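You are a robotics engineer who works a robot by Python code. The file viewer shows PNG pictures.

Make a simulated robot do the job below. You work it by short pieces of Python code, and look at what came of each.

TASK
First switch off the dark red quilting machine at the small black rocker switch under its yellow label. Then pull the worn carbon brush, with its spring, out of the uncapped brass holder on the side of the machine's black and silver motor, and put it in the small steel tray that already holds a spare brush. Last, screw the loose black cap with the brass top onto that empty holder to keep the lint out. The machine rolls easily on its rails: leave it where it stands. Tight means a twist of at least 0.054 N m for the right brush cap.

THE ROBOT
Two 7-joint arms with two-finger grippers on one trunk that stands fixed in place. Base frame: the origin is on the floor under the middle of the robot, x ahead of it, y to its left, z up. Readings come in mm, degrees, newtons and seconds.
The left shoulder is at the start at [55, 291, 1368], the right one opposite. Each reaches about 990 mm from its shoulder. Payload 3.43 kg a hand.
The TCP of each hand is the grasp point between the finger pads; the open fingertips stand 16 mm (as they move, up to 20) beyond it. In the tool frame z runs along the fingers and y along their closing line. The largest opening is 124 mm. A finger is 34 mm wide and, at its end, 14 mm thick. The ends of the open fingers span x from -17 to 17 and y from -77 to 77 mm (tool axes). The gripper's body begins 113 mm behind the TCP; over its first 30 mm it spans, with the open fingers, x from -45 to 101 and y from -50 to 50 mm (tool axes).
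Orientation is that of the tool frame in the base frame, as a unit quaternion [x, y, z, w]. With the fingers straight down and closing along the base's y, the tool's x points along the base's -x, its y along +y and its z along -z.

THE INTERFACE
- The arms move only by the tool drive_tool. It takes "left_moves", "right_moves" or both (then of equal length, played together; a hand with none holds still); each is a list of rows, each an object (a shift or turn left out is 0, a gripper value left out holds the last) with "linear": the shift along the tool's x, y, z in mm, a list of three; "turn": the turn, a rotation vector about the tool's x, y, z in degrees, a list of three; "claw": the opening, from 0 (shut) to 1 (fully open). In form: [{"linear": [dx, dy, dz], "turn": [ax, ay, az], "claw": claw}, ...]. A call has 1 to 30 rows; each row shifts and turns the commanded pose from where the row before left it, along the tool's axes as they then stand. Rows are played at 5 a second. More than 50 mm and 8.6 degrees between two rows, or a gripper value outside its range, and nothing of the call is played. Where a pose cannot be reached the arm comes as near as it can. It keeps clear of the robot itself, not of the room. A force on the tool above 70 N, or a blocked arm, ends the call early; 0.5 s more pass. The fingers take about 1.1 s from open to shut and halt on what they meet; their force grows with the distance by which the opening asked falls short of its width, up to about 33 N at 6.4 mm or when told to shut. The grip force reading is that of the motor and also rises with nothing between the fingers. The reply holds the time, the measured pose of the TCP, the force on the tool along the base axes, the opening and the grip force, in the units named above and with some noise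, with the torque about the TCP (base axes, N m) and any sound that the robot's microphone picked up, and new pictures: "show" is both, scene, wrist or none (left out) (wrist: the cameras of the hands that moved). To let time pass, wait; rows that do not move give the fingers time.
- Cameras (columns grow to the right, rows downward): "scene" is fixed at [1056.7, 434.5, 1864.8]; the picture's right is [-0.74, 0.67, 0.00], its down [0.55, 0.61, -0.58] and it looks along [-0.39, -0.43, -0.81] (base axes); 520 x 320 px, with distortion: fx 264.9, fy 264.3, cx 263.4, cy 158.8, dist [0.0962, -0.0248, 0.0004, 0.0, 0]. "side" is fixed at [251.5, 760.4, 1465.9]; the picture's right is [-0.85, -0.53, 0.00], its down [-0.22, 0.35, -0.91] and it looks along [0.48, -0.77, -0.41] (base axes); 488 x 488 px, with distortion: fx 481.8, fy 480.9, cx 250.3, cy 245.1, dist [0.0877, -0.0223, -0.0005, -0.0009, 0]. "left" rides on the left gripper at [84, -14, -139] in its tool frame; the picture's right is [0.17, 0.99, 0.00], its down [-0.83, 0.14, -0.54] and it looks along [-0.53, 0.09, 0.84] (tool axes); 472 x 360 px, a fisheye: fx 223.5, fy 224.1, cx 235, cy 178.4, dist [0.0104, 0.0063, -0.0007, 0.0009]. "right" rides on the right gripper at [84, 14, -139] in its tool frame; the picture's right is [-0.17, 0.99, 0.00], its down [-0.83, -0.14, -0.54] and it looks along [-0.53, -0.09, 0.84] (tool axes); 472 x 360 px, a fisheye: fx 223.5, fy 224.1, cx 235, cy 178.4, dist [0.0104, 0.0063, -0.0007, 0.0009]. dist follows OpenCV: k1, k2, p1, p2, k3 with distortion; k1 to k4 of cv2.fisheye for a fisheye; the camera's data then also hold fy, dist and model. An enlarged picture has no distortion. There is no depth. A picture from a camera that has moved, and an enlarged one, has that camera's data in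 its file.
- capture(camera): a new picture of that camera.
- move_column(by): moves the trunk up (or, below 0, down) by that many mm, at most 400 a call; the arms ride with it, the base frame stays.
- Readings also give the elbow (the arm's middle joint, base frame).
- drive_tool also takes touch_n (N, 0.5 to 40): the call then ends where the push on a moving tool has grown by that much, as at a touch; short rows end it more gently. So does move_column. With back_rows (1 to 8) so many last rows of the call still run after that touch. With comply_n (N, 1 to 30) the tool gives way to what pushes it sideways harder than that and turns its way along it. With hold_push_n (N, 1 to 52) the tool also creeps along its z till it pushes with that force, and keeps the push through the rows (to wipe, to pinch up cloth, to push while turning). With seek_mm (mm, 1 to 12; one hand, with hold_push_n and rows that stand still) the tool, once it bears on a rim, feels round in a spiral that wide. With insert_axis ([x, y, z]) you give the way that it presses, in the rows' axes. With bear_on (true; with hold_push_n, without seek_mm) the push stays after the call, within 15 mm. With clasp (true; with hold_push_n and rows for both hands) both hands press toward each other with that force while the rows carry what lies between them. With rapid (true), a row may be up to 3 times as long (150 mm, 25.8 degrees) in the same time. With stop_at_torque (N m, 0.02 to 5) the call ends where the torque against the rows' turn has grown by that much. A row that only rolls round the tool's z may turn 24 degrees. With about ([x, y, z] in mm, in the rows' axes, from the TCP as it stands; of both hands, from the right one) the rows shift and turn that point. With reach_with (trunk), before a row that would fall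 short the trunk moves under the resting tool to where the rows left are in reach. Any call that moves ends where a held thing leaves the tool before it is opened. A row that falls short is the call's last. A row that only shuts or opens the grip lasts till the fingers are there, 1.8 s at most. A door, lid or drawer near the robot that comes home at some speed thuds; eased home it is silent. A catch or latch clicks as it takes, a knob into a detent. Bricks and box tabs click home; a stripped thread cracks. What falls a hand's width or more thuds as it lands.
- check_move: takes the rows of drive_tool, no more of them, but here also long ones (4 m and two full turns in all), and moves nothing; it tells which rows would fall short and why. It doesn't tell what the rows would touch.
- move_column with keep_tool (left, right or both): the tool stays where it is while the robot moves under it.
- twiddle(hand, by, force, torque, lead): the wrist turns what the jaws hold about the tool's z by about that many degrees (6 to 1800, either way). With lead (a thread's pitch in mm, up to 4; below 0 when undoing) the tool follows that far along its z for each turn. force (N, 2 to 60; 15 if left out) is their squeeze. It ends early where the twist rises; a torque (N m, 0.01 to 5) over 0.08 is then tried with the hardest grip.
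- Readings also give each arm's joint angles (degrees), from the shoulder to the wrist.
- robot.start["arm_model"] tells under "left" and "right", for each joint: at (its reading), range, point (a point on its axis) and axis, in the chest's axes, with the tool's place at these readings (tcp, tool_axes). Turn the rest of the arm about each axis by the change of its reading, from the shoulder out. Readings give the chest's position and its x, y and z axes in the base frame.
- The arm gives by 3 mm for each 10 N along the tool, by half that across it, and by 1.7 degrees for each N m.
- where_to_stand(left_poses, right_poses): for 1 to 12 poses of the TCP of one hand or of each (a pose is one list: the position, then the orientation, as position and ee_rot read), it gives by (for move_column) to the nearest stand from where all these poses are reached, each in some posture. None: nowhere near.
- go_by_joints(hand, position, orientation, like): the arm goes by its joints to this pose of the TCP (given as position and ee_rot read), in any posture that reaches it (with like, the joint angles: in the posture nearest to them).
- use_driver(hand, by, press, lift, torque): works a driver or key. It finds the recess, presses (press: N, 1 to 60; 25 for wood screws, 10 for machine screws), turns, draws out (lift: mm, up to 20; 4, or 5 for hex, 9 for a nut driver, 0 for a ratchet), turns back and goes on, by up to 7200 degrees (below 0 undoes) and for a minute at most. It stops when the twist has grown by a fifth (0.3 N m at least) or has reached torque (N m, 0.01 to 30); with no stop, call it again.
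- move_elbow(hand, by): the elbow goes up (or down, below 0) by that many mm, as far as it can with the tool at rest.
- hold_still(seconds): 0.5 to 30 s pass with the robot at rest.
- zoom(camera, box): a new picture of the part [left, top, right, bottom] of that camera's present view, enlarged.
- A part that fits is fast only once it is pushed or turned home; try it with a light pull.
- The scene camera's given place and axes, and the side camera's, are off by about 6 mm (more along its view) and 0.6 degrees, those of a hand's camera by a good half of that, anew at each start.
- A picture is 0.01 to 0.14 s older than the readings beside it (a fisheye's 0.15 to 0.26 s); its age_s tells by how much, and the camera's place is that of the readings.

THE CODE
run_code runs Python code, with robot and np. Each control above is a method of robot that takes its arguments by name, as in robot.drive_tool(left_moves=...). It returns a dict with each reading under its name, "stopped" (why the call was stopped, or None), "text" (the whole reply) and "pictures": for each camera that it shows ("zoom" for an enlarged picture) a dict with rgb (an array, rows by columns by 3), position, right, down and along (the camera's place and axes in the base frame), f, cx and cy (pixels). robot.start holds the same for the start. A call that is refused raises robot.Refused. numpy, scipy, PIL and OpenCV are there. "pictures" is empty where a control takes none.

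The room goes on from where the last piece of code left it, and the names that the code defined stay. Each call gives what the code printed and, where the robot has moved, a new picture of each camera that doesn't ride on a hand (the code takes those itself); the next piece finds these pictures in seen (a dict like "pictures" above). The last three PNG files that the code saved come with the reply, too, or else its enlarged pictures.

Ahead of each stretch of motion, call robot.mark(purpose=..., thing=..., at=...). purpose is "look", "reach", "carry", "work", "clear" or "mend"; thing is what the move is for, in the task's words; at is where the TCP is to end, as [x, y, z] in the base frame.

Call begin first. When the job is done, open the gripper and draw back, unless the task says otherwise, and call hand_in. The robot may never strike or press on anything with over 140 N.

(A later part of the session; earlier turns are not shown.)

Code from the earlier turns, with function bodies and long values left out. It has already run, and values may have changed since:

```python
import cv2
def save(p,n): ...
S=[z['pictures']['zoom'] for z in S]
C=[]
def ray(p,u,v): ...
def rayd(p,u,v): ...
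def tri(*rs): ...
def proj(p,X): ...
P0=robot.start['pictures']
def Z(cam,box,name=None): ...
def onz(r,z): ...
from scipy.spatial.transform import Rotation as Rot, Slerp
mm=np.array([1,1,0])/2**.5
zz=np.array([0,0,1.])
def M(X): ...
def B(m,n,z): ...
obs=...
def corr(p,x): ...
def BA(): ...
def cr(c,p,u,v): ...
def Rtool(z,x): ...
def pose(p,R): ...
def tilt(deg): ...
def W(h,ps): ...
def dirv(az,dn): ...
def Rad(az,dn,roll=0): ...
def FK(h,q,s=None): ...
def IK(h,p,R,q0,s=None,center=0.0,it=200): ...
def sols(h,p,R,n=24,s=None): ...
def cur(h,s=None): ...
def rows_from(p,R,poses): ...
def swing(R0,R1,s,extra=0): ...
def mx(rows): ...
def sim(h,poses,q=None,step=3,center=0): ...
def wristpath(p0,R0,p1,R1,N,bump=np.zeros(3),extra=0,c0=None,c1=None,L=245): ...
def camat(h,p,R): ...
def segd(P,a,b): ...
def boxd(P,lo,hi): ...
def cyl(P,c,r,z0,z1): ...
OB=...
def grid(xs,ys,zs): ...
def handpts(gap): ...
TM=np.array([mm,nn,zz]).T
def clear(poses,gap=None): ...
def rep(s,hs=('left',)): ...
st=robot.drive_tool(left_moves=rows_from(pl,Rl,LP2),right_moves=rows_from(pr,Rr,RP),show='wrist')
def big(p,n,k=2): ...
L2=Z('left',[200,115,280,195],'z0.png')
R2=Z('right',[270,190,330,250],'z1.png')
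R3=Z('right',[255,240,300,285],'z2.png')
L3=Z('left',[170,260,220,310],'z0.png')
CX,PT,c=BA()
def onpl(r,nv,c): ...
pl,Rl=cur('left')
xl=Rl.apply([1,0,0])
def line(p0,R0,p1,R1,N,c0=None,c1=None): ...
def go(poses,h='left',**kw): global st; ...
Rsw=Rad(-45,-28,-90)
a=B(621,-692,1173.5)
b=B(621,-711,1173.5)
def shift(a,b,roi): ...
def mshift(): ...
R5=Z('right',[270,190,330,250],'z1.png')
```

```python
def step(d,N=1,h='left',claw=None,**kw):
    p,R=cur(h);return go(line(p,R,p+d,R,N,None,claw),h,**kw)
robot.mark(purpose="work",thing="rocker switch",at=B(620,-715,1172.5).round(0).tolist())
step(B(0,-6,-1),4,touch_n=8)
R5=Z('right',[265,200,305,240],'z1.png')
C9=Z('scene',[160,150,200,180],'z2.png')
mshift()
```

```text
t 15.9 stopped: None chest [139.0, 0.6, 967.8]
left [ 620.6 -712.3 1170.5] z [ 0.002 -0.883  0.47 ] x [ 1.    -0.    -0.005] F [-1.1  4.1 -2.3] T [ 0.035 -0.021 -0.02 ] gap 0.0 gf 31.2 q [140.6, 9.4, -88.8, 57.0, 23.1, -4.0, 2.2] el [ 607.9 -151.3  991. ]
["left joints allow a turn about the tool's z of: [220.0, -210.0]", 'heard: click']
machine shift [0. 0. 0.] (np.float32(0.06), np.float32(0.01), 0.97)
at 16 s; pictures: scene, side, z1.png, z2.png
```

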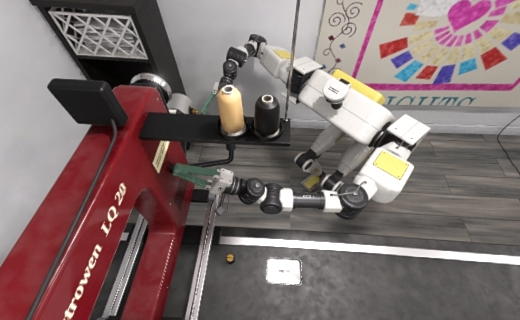

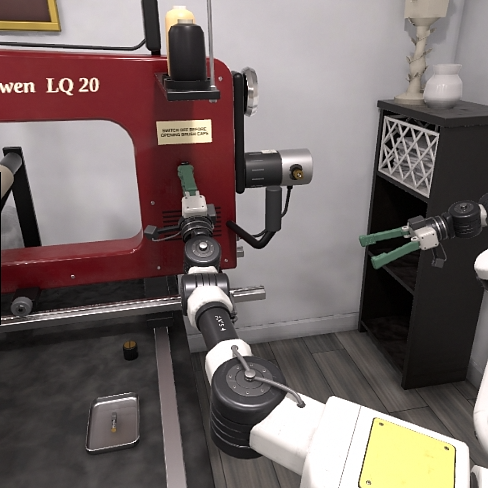

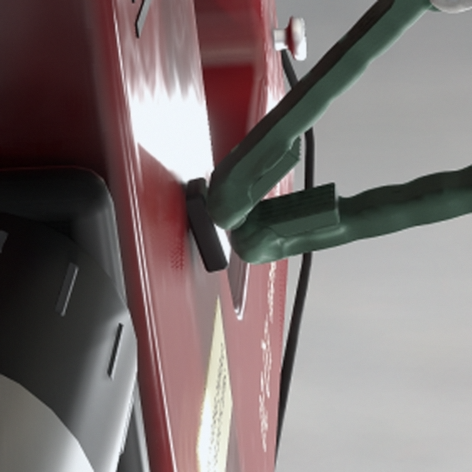

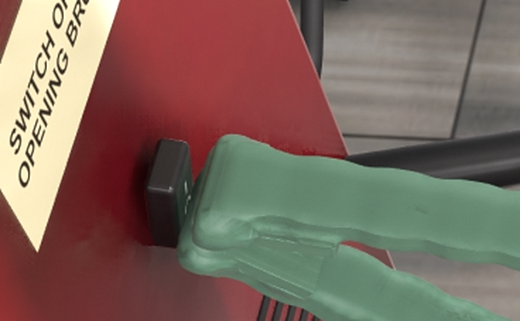

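```python
from scipy.interpolate import CubicSpline, PchipInterpolator
def spline(p0,R0,way,N,ease=True):
    # way: list of (p,R,claw); equal-speed sampling on a smooth curve
    P=np.array([p0]+[w[0] for w in way]);Rs=[R0]+[w[1] for w in way]
    d=[max(np.linalg.norm(P[i+1]-P[i])/50,np.degrees((Rs[i].inv()*Rs[i+1]).magnitude())/8.6,1e-3) for i in range(len(way))]
    t=np.r_[0,np.cumsum(d)];f=PchipInterpolator(t,P@TM);sl=Slerp(t,Rot.concatenate(Rs))
    w=np.ones(N)
    if ease and N>4: w[0]=w[-1]=.5
    ts=np.minimum(np.cumsum(w)/w.sum()*t[-1],t[-1])
    return [(TM@f(x),sl(x),way[min(len(way)-1,max(0,np.searchsorted(t,x)-1))][2]) for x in ts]
for dn in (0,10,15,20,25):
    q,e,a=IK('left',B(350,-695,1160),Rad(-45,dn),[140,-4,-58,84,-33,-43,-87],center=5,it=100);print(dn,q.round(0),round(e,1),round(a,1))
Rbr=Rad(-45,10)
pl,Rl=cur('left')
way=[(B(617,-660,1175),Rad(-45,-24,-82),0),(B(540,-590,1225),Rad(-42,-10,-52),.2),(B(450,-578,1235),Rad(-42,0,-27),.2),(B(365,-600,1200),Rad(-44,7,-7),.2),(B(350,-655,1163),Rbr,.2)]
LP=spline(pl,Rl,way,18);print(mx(rows_from(pl,Rl,LP)));clear(LP);sim('left',LP,center=3)
print(robot.check_move(left_moves=rows_from(pl,Rl,LP+[(B(350,-695,1159),Rbr,.2)]))['text'])
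```

```text
0 [141.  -4. -56.  83. -36. -44. -87.] 0.0 0.0
10 [148.  -7. -53.  75. -53. -38. -77.] 0.0 0.0
15 [152.  -8. -53.  69. -59. -34. -74.] 0.0 0.0
20 [157. -10. -54.  62. -63. -28. -72.] 0.0 0.0
25 [161. -13. -55.  54. -67. -22. -72.] 0.0 0.0
(np.float64(36.59106180727781), np.float64(6.066004982628492))
{'grip': (35, 13), 'bar': (84, 0), 'body': (23, 0), 'motor': (64, 17), 'shelf': (57, 7)}
0 [142.  14. -89.  64.  21.  -7.  -1.] err 0.0 0.0 tcp [ 620. -692. 1172.] wr [ 620. -474. 1062.] el [ 625. -127.  998.]
3 [149.  26. -89.  85.   8. -16. -11.] err 0.0 0.0 tcp [ 599. -625. 1191.] wr [ 599. -393. 1112.] el [ 660.  -49. 1044.]
6 [158.  28. -85.  94. -11. -24. -16.] err 0.0 0.0 tcp [ 550. -593. 1222.] wr [ 541. -353. 1173.] el [ 652.  -25. 1094.]
9 [164.  25. -81.  97. -28. -26. -22.] err 0.0 0.0 tcp [ 495. -581. 1232.] wr [ 484. -337. 1213.] el [ 632.  -31. 1132.]
12 [168.  18. -77.  97. -42. -26. -28.] err 0.0 0.0 tcp [ 426. -580. 1231.] wr [ 416. -335. 1239.] el [ 597.  -57. 1167.]
15 [169.   9. -76.  94. -49. -26. -40.] err 0.0 0.0 tcp [ 360. -607. 1194.] wr [ 357. -364. 1226.] el [ 560. -103. 1174.]
17 [165.   3. -77.  86. -46. -25. -51.] err 0.0 0.0 tcp [ 350. -655. 1163.] wr [ 350. -414. 1206.] el [ 542. -141. 1154.]
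every row is in reach
at 16 s; pictures: scene, side
```

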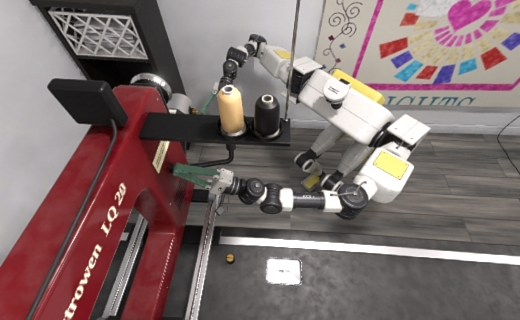

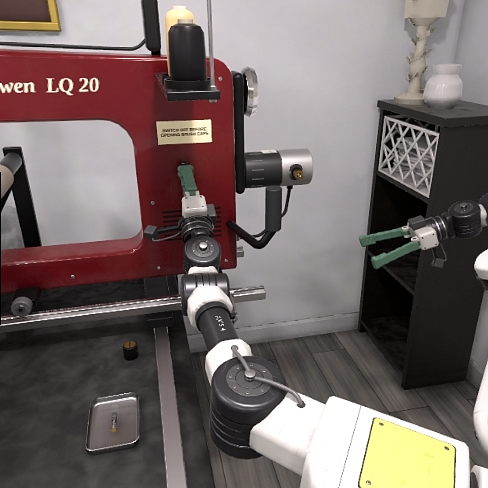

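```python
Rbr=Rad(-45,20)
pre=B(350,-662,1166)
way=[(B(617,-660,1172),Rad(-45,-24,-82),0),(B(540,-590,1215),Rad(-42,-10,-52),.2),(B(450,-575,1230),Rad(-42,0,-27),.2),(B(362,-600,1200),Rad(-44,10,-7),.2),(pre,Rbr,.2)]
LP=spline(pl,Rl,way,17);print(mx(rows_from(pl,Rl,LP)));clear(LP)
t=robot.check_move(left_moves=rows_from(pl,Rl,LP+[(B(350,-695,1159),Rbr,.2),(B(350,-640,1159),Rbr,.2)]))['text'];print(t)
if t.startswith('every row'):
    robot.mark(purpose="reach",thing="worn carbon brush",at=pre.round(0).tolist())
    go(LP,show='wrist')
    big(st['pictures']['left'],'l.png')
    L5=Z('left',[195,115,285,205],'z0.png')
    R6=Z('right',[260,235,320,295],'z1.png')
```

```text
(np.float64(39.17623928532325), np.float64(6.563599548509408))
{'grip': (33, 12), 'bar': (84, 0), 'body': (25, 0), 'motor': (55, 16), 'shelf': (65, 7)}
every row is in reach
t 19.8 stopped: None chest [138.8, 1.4, 969.7]
left [ 347.6 -664.4 1166.8] z [ 0.    -0.939 -0.345] x [-0.003 -0.345  0.939] F [-0.3 -0.1 -1.2] T [-0.021 -0.007  0.   ] gap 24.8 gf 0.1 q [163.4, -3.7, -65.8, 71.5, -61.2, -19.4, -58.7] el [ 508.6 -175.9 1149.2]
["left joints allow a turn about the tool's z of: [120.0, 0.0]"]
at 20 s; pictures: scene, side, l.png, z0.png, z1.png
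```

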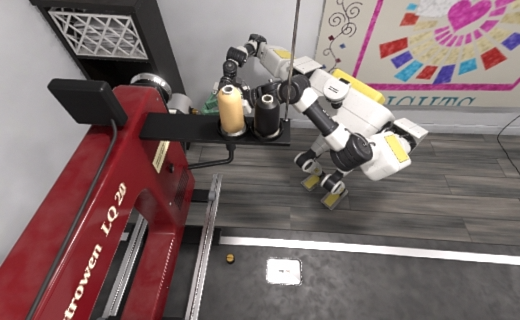

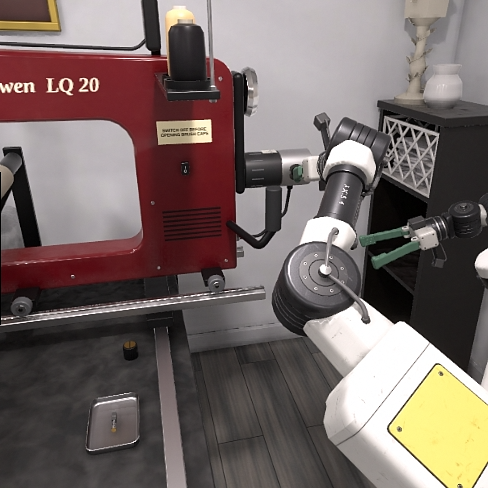

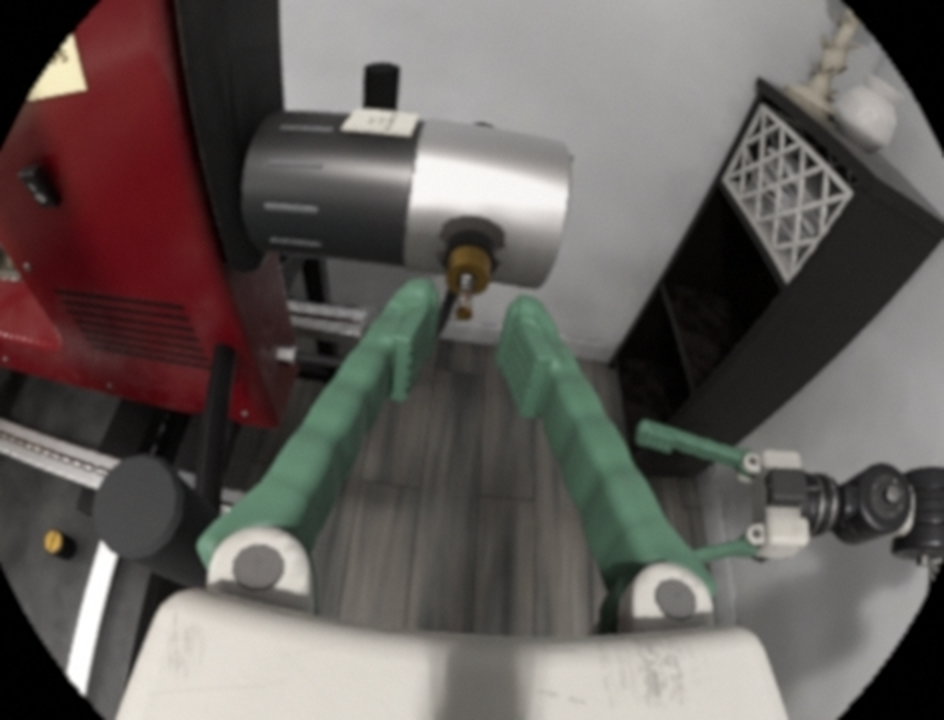

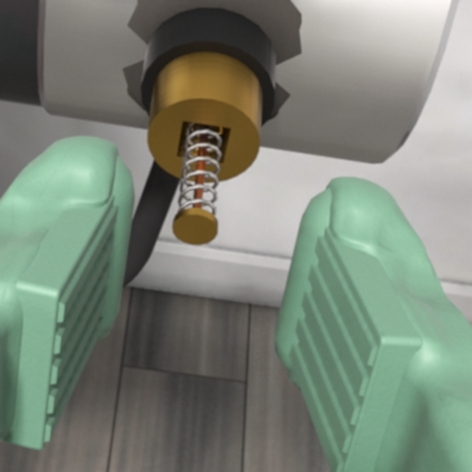

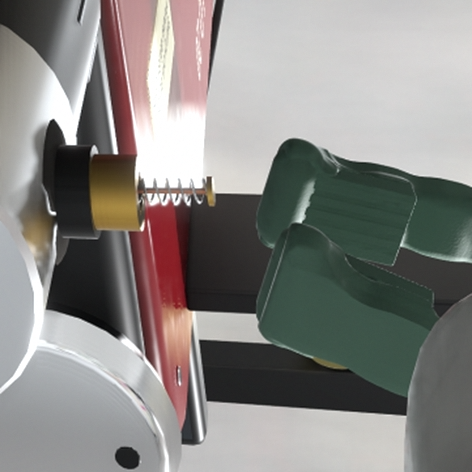

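```python
obs['brush']+=[('left',L5,195,228.5)];obs['holder']+=[('left',L5,204,141)]
CX,PT,c=BA();print(c)
for k in CX: print(k,CX[k])
for k in ('O','brush','holder','cap','spare'): print(k,M(PT[k]))
def toolpose_from_cam(p,h='left'):
    p0=P0[h];pl0,Rl0=cur(h,robot.start)
    A0=np.array([p0['right'],p0['down'],p0['along']]).T;A=np.array([p['right'],p['down'],p['along']]).T
    D=Rot.from_matrix(A@A0.T);return np.array(p['position'])+D.apply(pl0-p0['position']),D*Rl0
pl,Rl=cur('left');xl=Rl.apply([1,0,0]);yl=Rl.apply([0,1,0])
print(M(pl),M(toolpose_from_cam(L5)[0]))
T=lambda X:Rl.inv().apply(X-pl).round(1)
print('brush',T(PT['brush']),'holder',T(PT['holder']))
for uv in [(57,292),(380,343),(112,203),(328,236),(132,190),(305,215)]:
    print(T(onpl(cr('left',L5,*uv),xl,pl@xl+11)))
print('brush L',T(onpl(cr('left',L5,195,228.5),zz,1149.5)),'holder L',T(onpl(cr('left',L5,204,141),zz,1150.5)))
print('right cam: brush',T(onpl(cr('right',R6,213,191),mm,350)),'holder',T(onpl(cr('right',R6,140,192),mm,350)))
for uv in [(280,150),(257,222),(297,139),(312,180),(413,183),(397,263)]: print('far tip',T(onpl(cr('right',R6,*uv),yl,pl@yl-19)))
for uv in [(280,237),(257,315),(300,225),(275,344)]: print('near tip',T(onpl(cr('right',R6,*uv),yl,pl@yl+19)))
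```

```text
23.363775705662892
side [-2.285 -2.652 -6.792  0.326 -0.087  0.725]
scene [ 3.359 -3.471  6.533 -0.427  0.244 -0.019]
left [-0.302  0.425 -3.656 -0.035  0.033  0.024]
right [-1.687  1.219  8.653  0.086  0.023  0.222]
O [ 621.6 -727.9 1180.1]
brush [ 350.1 -696.3 1149.5]
holder [ 350.3 -716.9 1150.8]
cap [ 783.5 -570.5  833.8]
spare [ 813.9 -348.   809.6]
[ 347.6 -664.4 1166.8] [ 348.5 -666.5 1165.6]
brush [-5.3 -2.4 35.9] holder [ 3.1 -2.7 54.8]
[ 11.  -22.2 -19. ]
[ 11.   19.2 -20.3]
[ 11.  -17.2   7.9]
[11.  15.   7.7]
[ 11.  -14.6  13.2]
[11.  11.9 13.6]
brush L [-5.3 -2.6 35.7] holder L [ 2.9 -2.5 55.2]
right cam: brush [-6.6 -2.4 36. ] holder [ 1.3 -2.4 55. ]
far tip [-15.3 -19.   19.1]
far tip [ 10.3 -19.   19. ]
far tip [-20.5 -19.   15.6]
far tip [ -9.  -19.    8.2]
far tip [-18.  -19.  -17.6]
far tip [  8.8 -19.  -20.8]
near tip [-14.   19.   19.8]
near tip [11.6 19.  19.1]
near tip [-19.5  19.   16. ]
near tip [18.6 19.  12.5]
at 20 s; pictures: none, as the robot has not moved
```

```python
def tstep(v,N=1,h='left',claw=None,turn=(0,0,0),**kw):
    global st
    r={'linear':[float(x)/N for x in v],'turn':[float(x)/N for x in turn]}
    if claw is not None: r['claw']=claw
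    st=robot.drive_tool(**{h+'_moves':[dict(r) for _ in range(N)]},**kw);rep(st,(h,));return st
robot.mark(purpose="reach",thing="worn carbon brush",at=(pl+Rl.apply([0.5,-1.2,27.5])).round(0).tolist())
tstep([0.5,-1.2,27.5],4,touch_n=5)
L6=Z('left',[195,115,285,205],'z0.png')
R7=Z('right',[260,235,320,295],'z1.png')
```

```text
t 21.4 stopped: None chest [139.6, 0.5, 969.5]
left [ 351.5 -690.5 1158.2] z [ 0.002 -0.939 -0.344] x [-0.005 -0.344  0.939] F [ 0.1  0.2 -0.9] T [0.014 0.028 0.01 ] gap 24.8 gf 0.1 q [165.8, -5.3, -73.0, 67.0, -55.1, -14.9, -58.4] el [ 493.7 -178.  1159.1]
["left joints allow a turn about the tool's z of: [110.0, 0.0]"]
at 21 s; pictures: scene, side, z0.png, z1.png
```

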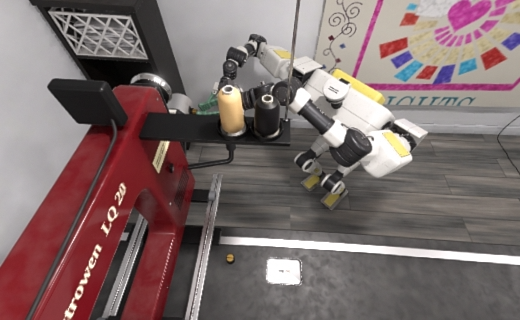

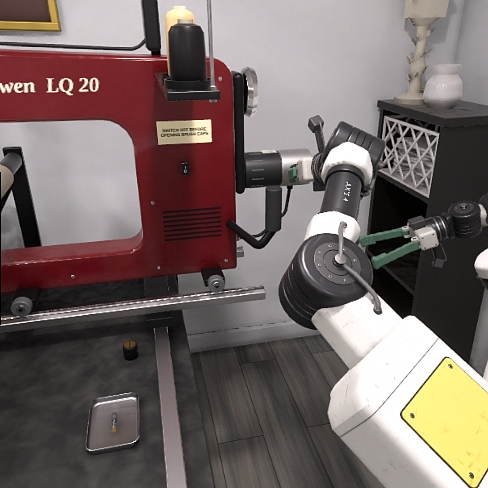

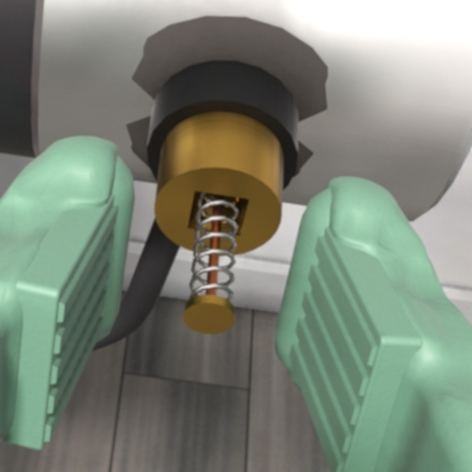

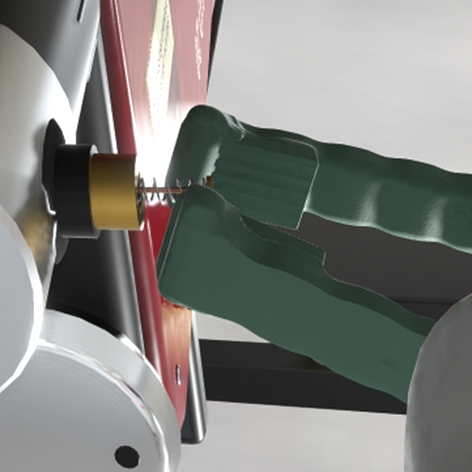

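```python
st=robot.drive_tool(left_moves=[{'linear':[0,1.0,0],'claw':2.5/124},{},{},{}]);rep(st)
L7=Z('left',[195,115,285,205],'z0.png')
R7=Z('right',[260,235,320,295],'z1.png')
```

```text
t 22.5 stopped: None chest [139.8, 0.5, 969.5]
left [ 348.5 -693.3 1156.2] z [ 0.002 -0.939 -0.344] x [-0.005 -0.344  0.939] F [-0.5  0.5 -0.1] T [ 0.028 -0.     0.02 ] gap 7.4 gf 31.7 q [165.8, -5.5, -73.0, 66.7, -55.0, -14.9, -58.5] el [ 495.4 -178.3 1157.2]
["left joints allow a turn about the tool's z of: [110.0, 0.0]"]
at 23 s; pictures: scene, side, z0.png, z1.png
```

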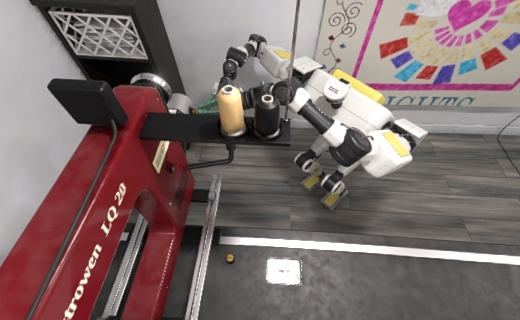

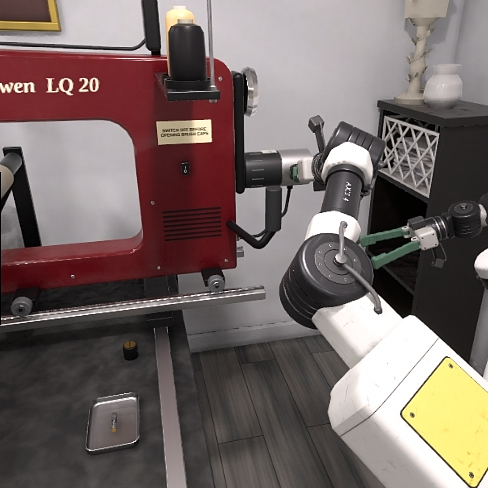

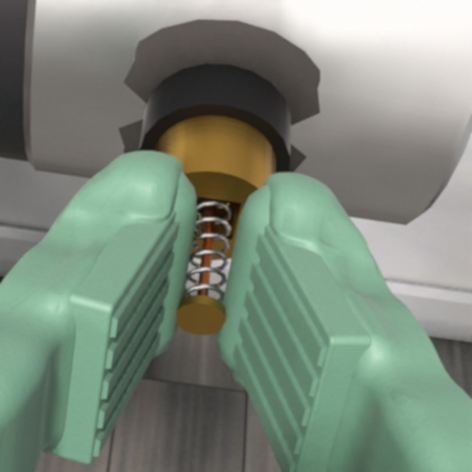

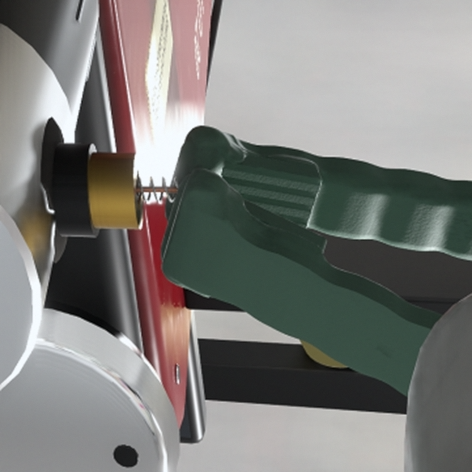

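```python
robot.mark(purpose="work",thing="worn carbon brush",at=B(350,-652,1157).round(0).tolist())
step(B(0,40,0),8,touch_n=12)
L8=Z('left',[195,105,285,195],'z0.png')
R8=Z('right',[260,235,320,295],'z1.png')
mshift()
```

```text
t 24.5 stopped: None chest [139.8, 0.6, 969.3]
left [ 350.2 -651.6 1156.6] z [ 0.002 -0.939 -0.344] x [-0.005 -0.344  0.939] F [-0.4  0.   0.2] T [-0.021 -0.007  0.   ] gap 7.4 gf 31.5 q [159.5, -3.0, -60.3, 75.5, -65.5, -24.4, -59.5] el [ 521.3 -179.4 1126.2]
["left joints allow a turn about the tool's z of: [120.0, 0.0]"]
machine shift [0. 0. 0.] (np.float32(0.03), np.float32(0.01), 0.97)
at 25 s; pictures: scene, side, z0.png, z1.png
```

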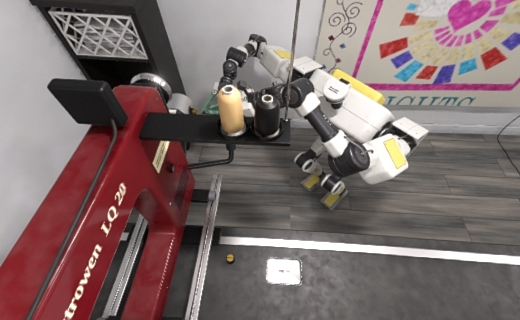

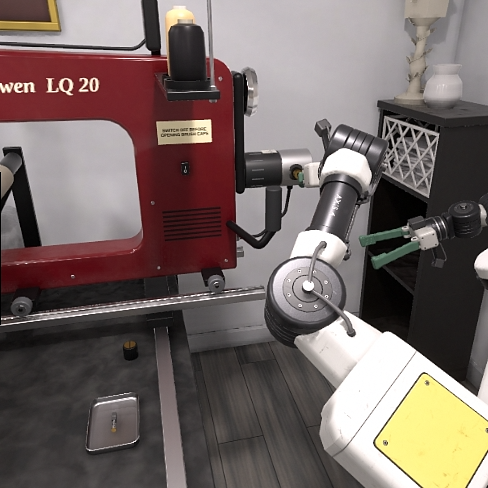

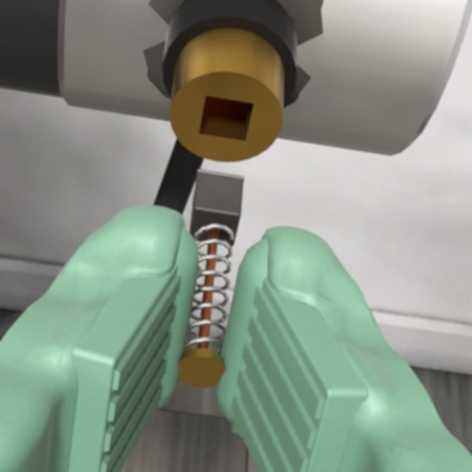

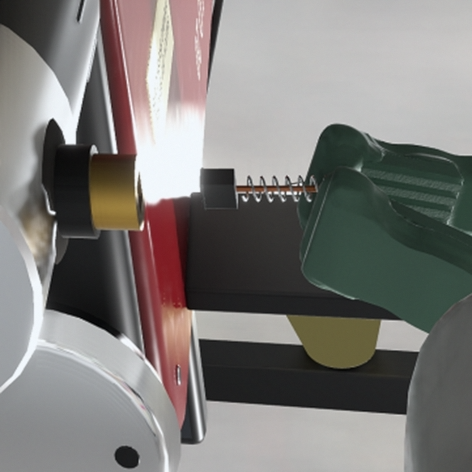

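```python
obs['holder']+=[('left',L8,227,116.5)]
Rtr=Rad(-45,40)
pre=B(796,-328,865)
pl,Rl=cur('left')
way=[(B(358,-540,1150),Rad(-43,20),None),(B(480,-430,1085),Rad(-40,25),None),(B(720,-340,935),Rad(-43,36),None),(pre,Rtr,None)]
LP=spline(pl,Rl,way,20);print(mx(rows_from(pl,Rl,LP)));clear(LP,8);sim('left',LP,center=3)
t=robot.check_move(left_moves=rows_from(pl,Rl,LP+[(B(796,-328,830),Rtr)]))['text'];print(t)
if t.startswith('every row'):
    robot.mark(purpose="carry",thing="worn carbon brush",at=B(796,-328,836).round(0).tolist())
    go(LP,show='wrist')
    big(st['pictures']['left'],'l.png')
    L9=Z('left',[150,90,310,250],'z0.png')
    S9=Z('side',[60,325,190,455],'z1.png')
```

```text
(np.float64(41.35247370383374), np.float64(1.560659660770801))
{'grip': (51, 0), 'bar': (88, 2), 'motor': (83, 0), 'table': (37, 19)}
0 [159.  -1. -59.  80. -68. -25. -56.] err 0.0 0.0 tcp [ 350. -631. 1156.] wr [ 349. -401. 1241.] el [ 532. -170. 1130.]
3 [161.   8. -55. 102. -81. -24. -37.] err 0.0 0.0 tcp [ 361. -528. 1148.] wr [ 352. -299. 1234.] el [ 574. -121. 1140.]
6 [158.  23. -55. 116. -83. -17. -34.] err 0.0 0.0 tcp [ 436. -456. 1109.] wr [ 420. -232. 1207.] el [ 635.  -47. 1116.]
9 [151.  37. -54. 120. -79. -11. -44.] err 0.0 0.0 tcp [ 523. -407. 1060.] wr [ 506. -190. 1172.] el [ 680.   34. 1065.]
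12 [143.  50. -54. 117. -73.  -4. -60.] err 0.0 0.0 tcp [ 613. -370. 1008.] wr [ 601. -161. 1135.] el [ 697.  107. 1013.]
15 [137.  57. -56. 108. -69.   2. -78.] err 0.0 0.0 tcp [ 702. -344.  948.] wr [ 694. -144. 1090.] el [697. 151. 980.]
18 [132.  58. -61.  93. -67.   8. -96.] err 0.0 0.0 tcp [ 783. -329.  878.] wr [ 782. -140. 1033.] el [697. 157. 960.]
19 [132.  58. -62.  91. -66.   9. -99.] err 0.0 0.0 tcp [ 796. -328.  865.] wr [ 796. -140. 1023.] el [697. 154. 958.]
every row is in reach
t 29.0 stopped: None chest [139.6, 0.5, 969.7]
left [ 796.  -328.2  864.3] z [-0.003 -0.766 -0.643] x [-0.001 -0.643  0.766] F [ 0.  -0.7 -0.8] T [0.   0.   0.05] gap 7.4 gf 31.1 q [134.8, 58.6, -67.1, 90.7, -63.6, 10.2, -98.2] el [695.9 156.9 966.6]
["left joints allow a turn about the tool's z of: [80.0, -270.0]"]
at 29 s; pictures: scene, side, l.png, z0.png, z1.png
```

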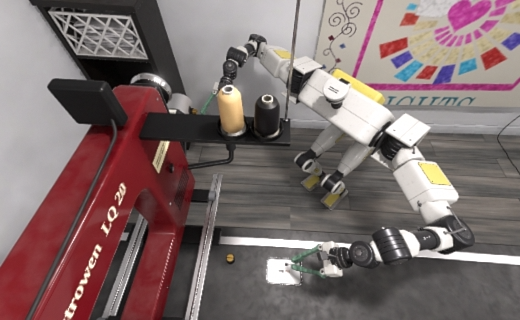

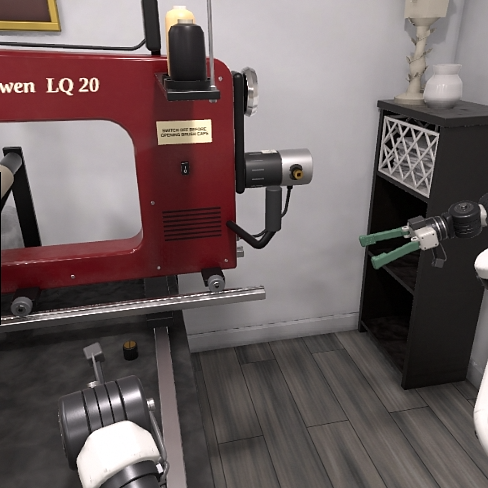

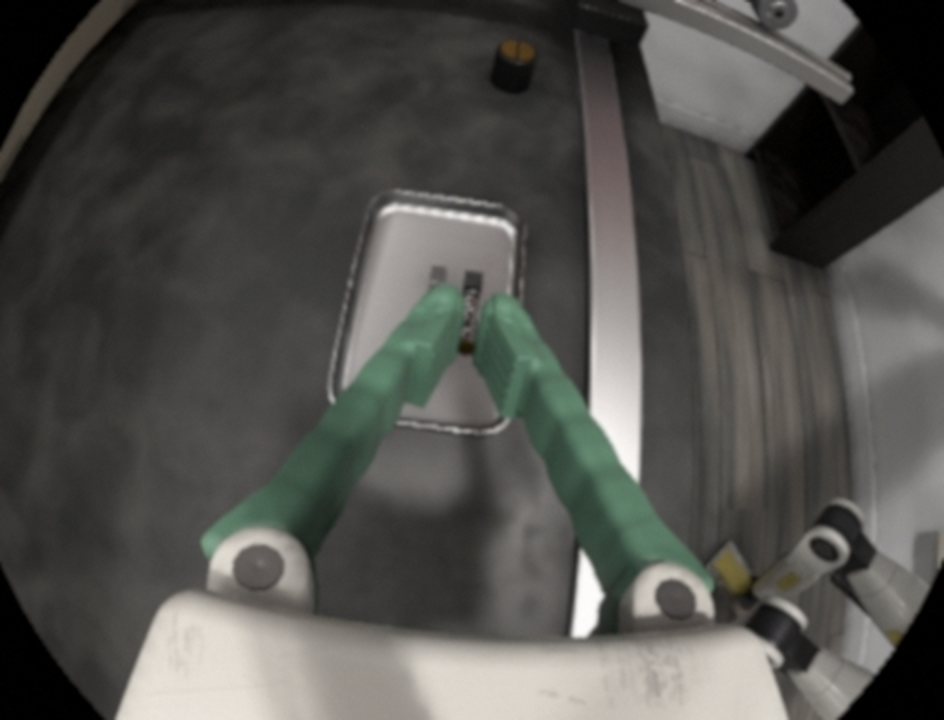

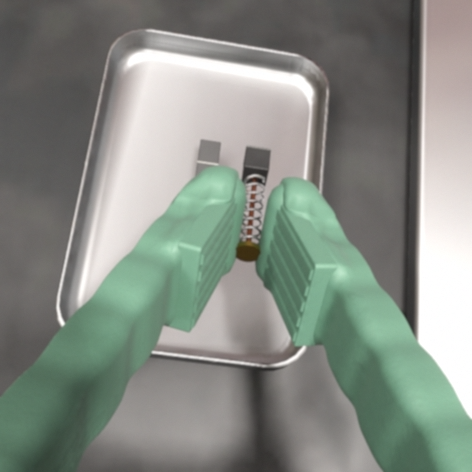

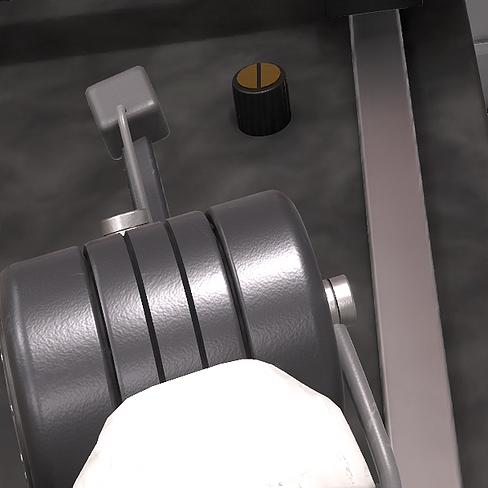

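```python
L10=Z('left',[237,12,277,52],'z0.png')
obs['sparec']=[('side',S[2],203.5,327.5),('scene',C[2],323,188),('left',L9,211,141.5)]
CX,PT,c=BA();print(c)
for k in ('holder','cap','spare','sparec'): print(k,M(PT[k]))
for uv in [(329,90),(322,185),(108,55),(57,300),(200,361),(270,367),(220,40)]: print(M(onz(cr('left',L9,*uv),816)))
```

```text
36.299546942310656
holder [ 350.8 -716.5 1151.1]
cap [ 783.  -568.9  833.7]
spare [ 812.9 -346.4  809.7]
sparec [ 813.1 -387.3  813.1]
[ 768.4 -417.1  816. ]
[ 768.4 -374.4  816. ]
[ 857.6 -416.1  816. ]
[ 857.5 -316.3  816. ]
[ 806.3 -301.6  816. ]
[ 781.9 -302.5  816. ]
[ 815.1 -432.   816. ]
at 29 s; pictures: z0.png
```

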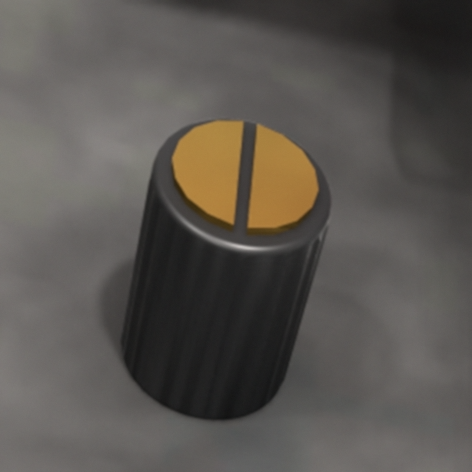

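```python
obs['cap']+=[('left',L10,246,175)]
CX,PT,c=BA();print(c,M(PT['cap']))
step(B(0,2,-29.5),4,touch_n=3)
L11=Z('left',[170,90,300,220],'z0.png')
C10=Z('scene',[255,245,325,295],'z1.png')
```

```text
36.36975036449891 [ 783.1 -568.9  833.6]
t 30.5 stopped: None chest [139.8, 0.6, 969.6]
left [ 795.8 -324.   835.3] z [-0.001 -0.766 -0.643] x [-0.    -0.643  0.766] F [ 0.4 -0.4 -0.7] T [-0.035 -0.021 -0.02 ] gap 7.4 gf 31.3 q [131.3, 59.9, -67.3, 92.6, -60.6, 9.0, -98.8] el [691.7 167.3 952.6]
["left joints allow a turn about the tool's z of: [80.0, -280.0]"]
at 31 s; pictures: scene, side, z0.png, z1.png
```

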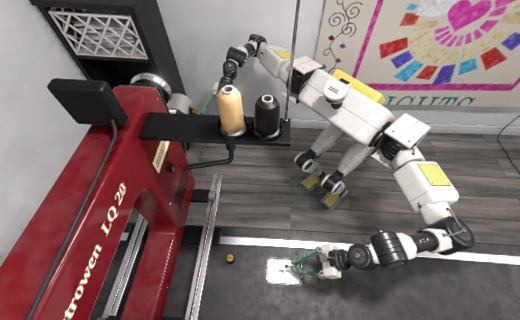

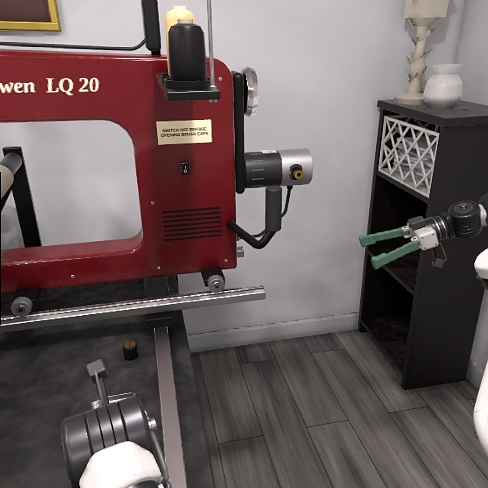

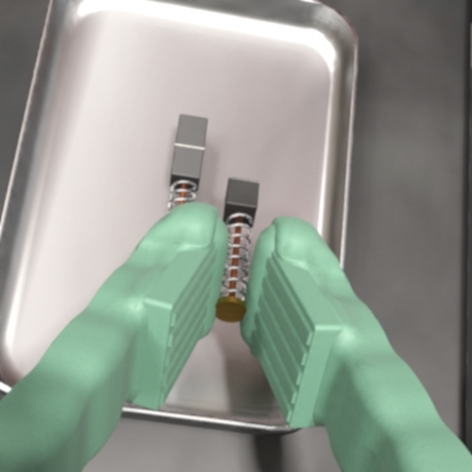

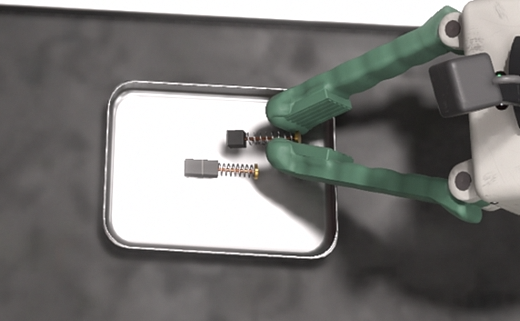

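```python
robot.mark(purpose="clear",thing="worn carbon brush",at=B(796,-325,835).round(0).tolist())
st=robot.drive_tool(left_moves=[{'claw':15/124}]);rep(st)
L11=Z('left',[170,90,300,220],'z0.png')
C10=Z('scene',[255,245,325,295],'z1.png')
cp=PT['cap']
for uv in [(150,178),(331,205)]: print(M(onz(cr('left',L10,*uv),831)))
for uv in [(122,342),(287,372),(210,419)]: print(M(onz(cr('left',L10,*uv),804)))
for z in (804,810,816,822):
    print(z,'strip scene',M(onz(cr('scene',C[2],300,42),z)),M(onz(cr('scene',C[2],300,78),z)),'left',M(onz(cr('left',L9,422,150),z)),M(onz(cr('left',L9,413,150),z)),'side',M(onz(cr('side',S[2],365,200),z)),M(onz(cr('side',S[2],422,200),z)))
q0=[138,12,-67,47,-70,-28,-76]
for az in (-35,-25,-15,-5):
    for dn in (45,50,55,58):
        q,e,a=IK('left',B(783,-569,825)-12.5*dirv(az,dn),Rad(az,dn),q0,center=5,it=100);print(az,dn,q.round(0),round(e,1),round(a,1))
for mn in ((748,-455),(747,-420),(747,-400),(673,-480),(673,-450)):
    for az in (-45,-25,-10):
        q,e,a=IK('left',B(*mn,834),Rad(az,90),q0,center=5,it=100);print(mn,az,q.round(0),round(e,1),round(a,1))
```

```text
t 31.3 stopped: None chest [139.7, 0.5, 969.6]
left [ 795.6 -324.   835.4] z [-0.001 -0.766 -0.643] x [-0.    -0.643  0.766] F [ 0.8 -0.4  0.4] T [ 0.021 -0.007 -0.04 ] gap 14.9 gf 0.0 q [131.2, 59.9, -67.2, 92.6, -60.6, 9.0, -98.8] el [691.7 167.3 952.6]
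["left joints allow a turn about the tool's z of: [80.0, -280.0]"]
[ 799.  -567.2  831. ]
[ 767.6 -570.1  831. ]
[ 798.7 -565.   804. ]
[ 767.5 -566.1  804. ]
[ 781.  -550.8  804. ]
804 strip scene [ 695.4 -408.8  804. ] [ 725.6 -407.9  804. ] left [ 723.6 -403.7  804. ] [ 727.5 -403.   804. ] side [ 729.2 -478.6  804. ] [ 698.3 -471.   804. ]
810 strip scene [ 697.3 -409.   810. ] [ 727.4 -408.1  810. ] left [ 726.1 -400.1  810. ] [ 729.9 -399.4  810. ] side [ 729.  -470.9  810. ] [ 698.4 -463.5  810. ]
816 strip scene [ 699.3 -409.1  816. ] [ 729.2 -408.2  816. ] left [ 728.5 -396.5  816. ] [ 732.3 -395.8  816. ] side [ 729.  -463.4  816. ] [ 698.6 -455.9  816. ]
822 strip scene [ 701.3 -409.3  822. ] [ 731.1 -408.4  822. ] left [ 730.9 -392.9  822. ] [ 734.6 -392.2  822. ] side [ 728.8 -455.7  822. ] [ 698.8 -448.4  822. ]
-35 45 [139.  22. -74.  54. -61.  -4. -96.] 0.0 0.0
-35 50 [143.  17. -80.  44. -65.   2. -96.] 0.0 0.0
-35 55 [150.  10. -99.  34. -63.  18. -93.] 0.0 0.0
-35 58 [ 153.    5. -116.   31.  -57.   33.  -84.] 0.0 0.0
-25 45 [136.  21. -68.  59. -64. -18. -87.] 0.0 0.0
-25 50 [140.  16. -72.  49. -68. -13. -88.] 0.0 0.0
-25 55 [145.  10. -79.  36. -70.  -5. -90.] 0.0 0.0
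-25 58 [ 151.    5. -101.   30.  -66.   15.  -83.] 0.0 0.0
-15 45 [135.  18. -65.  60. -67. -29. -78.] 0.0 0.0
-15 50 [139.  14. -67.  51. -71. -24. -79.] 0.0 0.0
-15 55 [142.   9. -69.  37. -74. -20. -83.] 0.0 0.0
-15 58 [145.   3. -71.  24. -75. -16. -89.] 0.0 0.0
-5 45 [134.  15. -63.  59. -71. -39. -68.] 0.0 0.0
-5 50 [138.  11. -64.  49. -74. -35. -70.] 0.0 0.0
-5 55 [140.   6. -61.  35. -76. -33. -77.] 0.0 0.0
-5 58 [141.   1. -49.  23. -75. -43. -89.] 0.0 0.0
(748, -455) -45 [ 161.   -6. -147.   33.  -73.   68.  -97.] 51.6 6.4
(748, -455) -25 [ 165.   -2. -147.   44.  -60.   65.  -64.] 49.0 6.2
(748, -455) -10 [ 163.   -4. -147.   40.  -65.   67.  -54.] 50.0 6.2
(747, -420) -45 [ 163.   -2. -147.   40.  -73.   64.  -98.] 23.4 2.6
(747, -420) -25 [ 160.   -4. -147.   32.  -82.   65.  -87.] 24.4 2.8
(747, -420) -10 [ 160.   -4. -147.   31.  -82.   65.  -73.] 24.4 2.8
(747, -400) -45 [ 165.    0. -147.   43.  -73.   61.  -98.] 8.9 1.0
(747, -400) -25 [ 161.   -3. -147.   33.  -84.   62.  -90.] 8.2 0.9
(747, -400) -10 [ 162.   -2. -147.   34.  -82.   62.  -73.] 7.7 0.8
(673, -480) -45 [ 163.  -10. -147.   38.  -71.   67.  -89.] 21.0 2.5
(673, -480) -25 [ 162.  -12. -147.   34.  -76.   68.  -74.] 24.2 2.8
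(673, -480) -10 [ 166.   -9. -147.   44.  -64.   66.  -46.] 24.4 2.9
(673, -450) -45 [ 167.   -7. -147.   46.  -67.   63.  -86.] 0.0 0.0
(673, -450) -25 [ 167.   -7. -147.   46.  -67.   64.  -66.] 0.0 0.0
(673, -450) -10 [ 167.   -7. -147.   46.  -67.   64.  -51.] 0.0 0.0
at 31 s; pictures: scene, side, z0.png, z1.png
```

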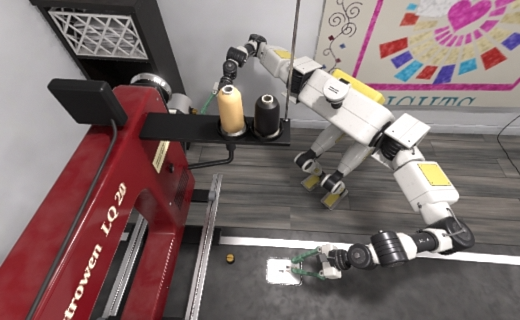

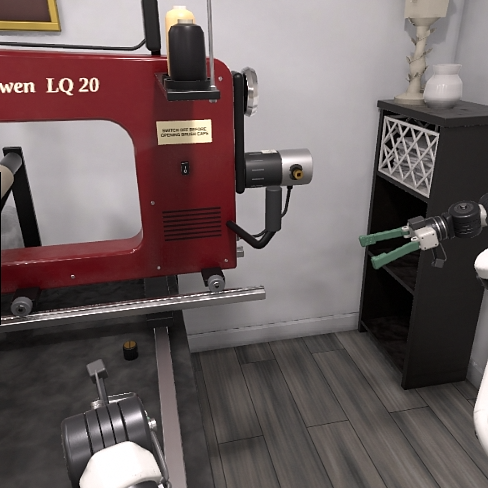

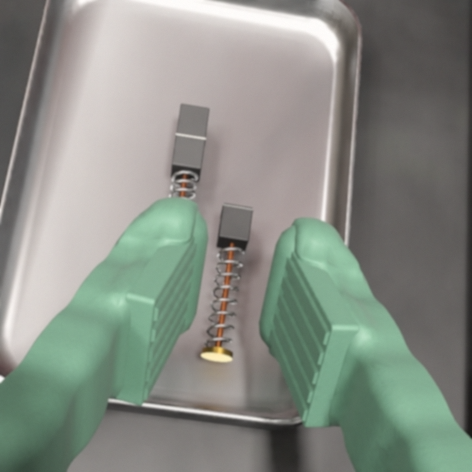

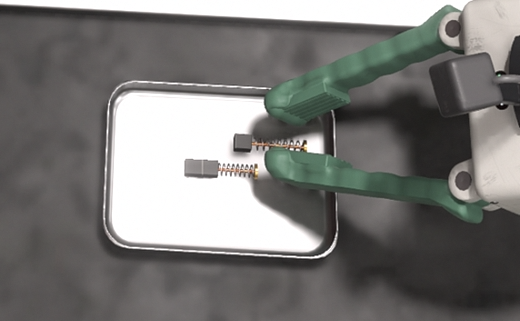

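```python
OB['strip']=lambda P:boxd(P,(697,-900,800),(730,900,817))
OB['tray']=lambda P:boxd(P,(767,-433,800),(858,-301,817))
Rc=Rad(-25,48);zc=dirv(-25,48)
pg=B(783,-569,824)-12.5*zc
pre=pg-42*zc
pl,Rl=cur('left')
way=[(B(796,-335,865),Rad(-44,40),15/124),(B(782,-440,885),Rad(-33,44),52/124),(pre,Rc,52/124)]
LP=spline(pl,Rl,way,9);print(mx(rows_from(pl,Rl,LP)));clear(LP+[(pg,Rc,52/124)]);print([(M(p[0]),round(p[2]*124)) for p in LP[:3]])
t=robot.check_move(left_moves=rows_from(pl,Rl,LP+[(pg,Rc),(pg+[0,0,30],Rc)]))['text'];print(t)
if t.startswith('every row'):
    robot.mark(purpose="reach",thing="black cap with the brass top",at=pg.round(0).tolist())
    go(LP,show='wrist')
    big(st['pictures']['left'],'l.png')
    L12=Z('left',[170,95,300,225],'z0.png')
```

```text
(np.float64(33.50263913240082), np.float64(3.215786235837463))
{'rail': (41, 9), 'carriage': (25, 9), 'table': (5, 9), 'strip': (9, 9), 'tray': (10, 0)}
[(array([ 795.9, -328.1,  852.1]), 15), (array([ 795.6, -342.5,  869.3]), 52), (array([ 792.4, -368.6,  877.4]), 52)]
every row is in reach
t 33.6 stopped: None chest [139.8, 0.4, 969.5]
left [ 771.  -536.4  864.3] z [ 0.231 -0.628 -0.743] x [ 0.258 -0.697  0.669] F [-0.3  0.1  0.6] T [-0.007  0.049 -0.03 ] gap 51.9 gf 0.1 q [143.8, 22.7, -76.6, 61.6, -67.7, -10.5, -79.0] el [ 652.4  -74.2 1019.5]
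["left joints allow a turn about the tool's z of: [120.0, -270.0]"]
at 34 s; pictures: scene, side, l.png, z0.png
```

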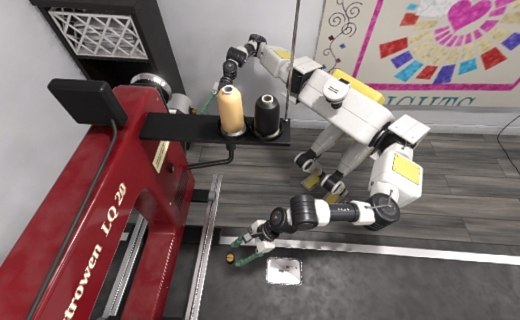

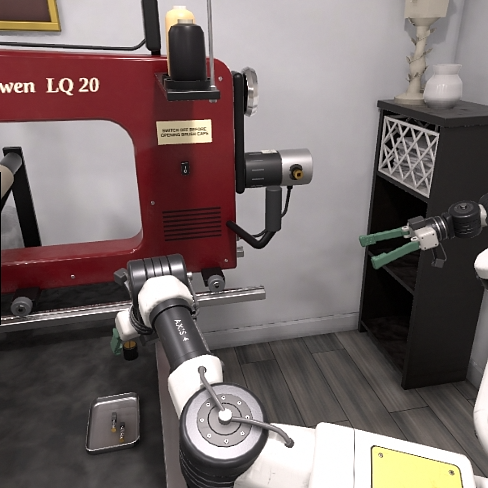

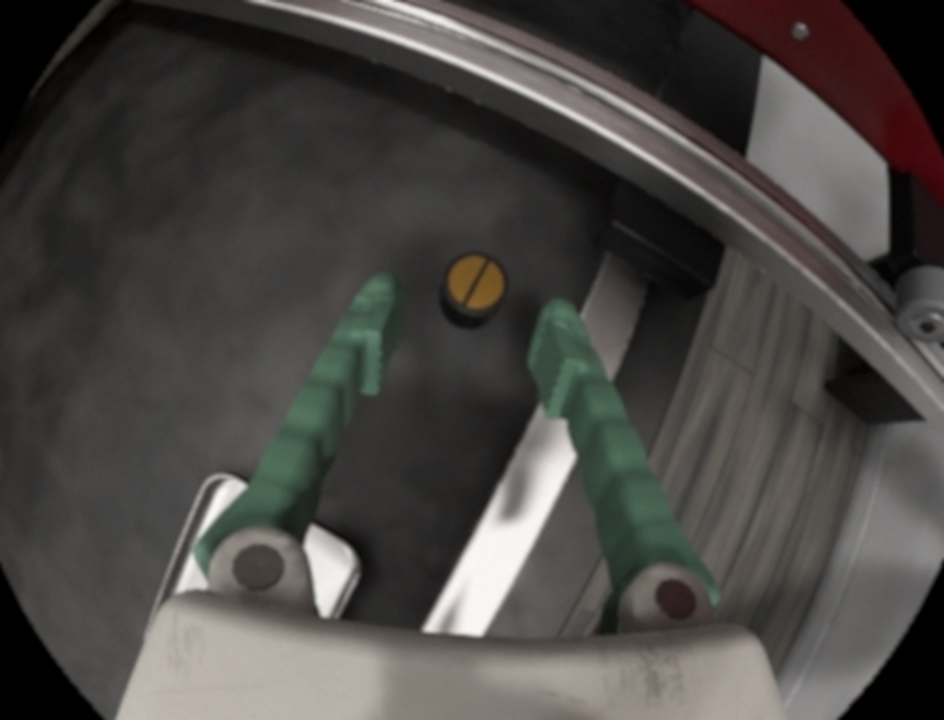

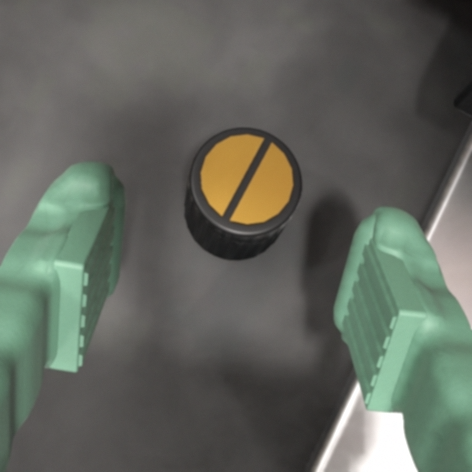

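```python
obs['cap']+=[('left',L12,247,179)]
CX,PT,c=BA();print(c,M(PT['cap']),M(PT['holder']),CX['left'])
pl,Rl=toolpose_from_cam(L12)
T=lambda X:Rl.inv().apply(X-pl).round(1)
ct=onz(cr('left',L12,247,179),PT['cap'][2]);print(M(ct),T(ct),T(ct-[0,0,10]))
xl=Rl.apply([1,0,0])
print([T(onpl(cr('left',L12,*uv),xl,pl@xl+11)) for uv in [(83,264),(398,314)]])
d=T(ct-[0,0,10])-np.array([0,-1.0,12.5]);print(d)
if abs(d[0])<5 and abs(d[1])<5 and abs(d[2]-42)<5:
    tstep(d,4,touch_n=5,claw=46/124)
    st=robot.drive_tool(left_moves=[{'claw':25/124}]);rep(st)
    L13=Z('left',[170,95,300,225],'z0.png')
```

```text
41.75363636842837 [ 782.8 -571.9  831.4] [ 350.8 -716.9 1150.9] [-0.011  0.99  -4.049  0.083 -0.007  0.036]
[ 782.5 -572.2  831.4] [ 4.9  2.4 48.7] [-1.8  2.4 56.2]
[array([ 11. , -31.1, -19.1]), array([ 11. ,  30.3, -20.9])]
[-1.8  3.4 43.7]
t 35.7 stopped: None chest [139.9, 0.5, 969.5]
left [ 776.7 -562.6  830.8] z [ 0.229 -0.627 -0.745] x [ 0.255 -0.7    0.667] F [ 0.6  0.  -0.1] T [-0.021 -0.021  0.02 ] gap 46.3 gf 0.1 q [141.4, 19.0, -78.4, 55.1, -63.2, -10.1, -82.6] el [ 643.   -94.5 1005.3]
["left joints allow a turn about the tool's z of: [130.0, -360.0]"]
t 36.9 stopped: None chest [139.8, 0.5, 969.5]
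left [ 777.  -562.8  830.9] z [ 0.231 -0.628 -0.743] x [ 0.256 -0.698  0.669] F [-0.2 -0.4 -0.1] T [-0.007  0.007  0.05 ] gap 30.5 gf 19.0 q [141.4, 19.0, -78.5, 55.0, -63.2, -10.1, -82.7] el [ 642.5  -98.1 1002.9]
["left joints allow a turn about the tool's z of: [130.0, -360.0]"]
at 37 s; pictures: scene, side, z0.png
```

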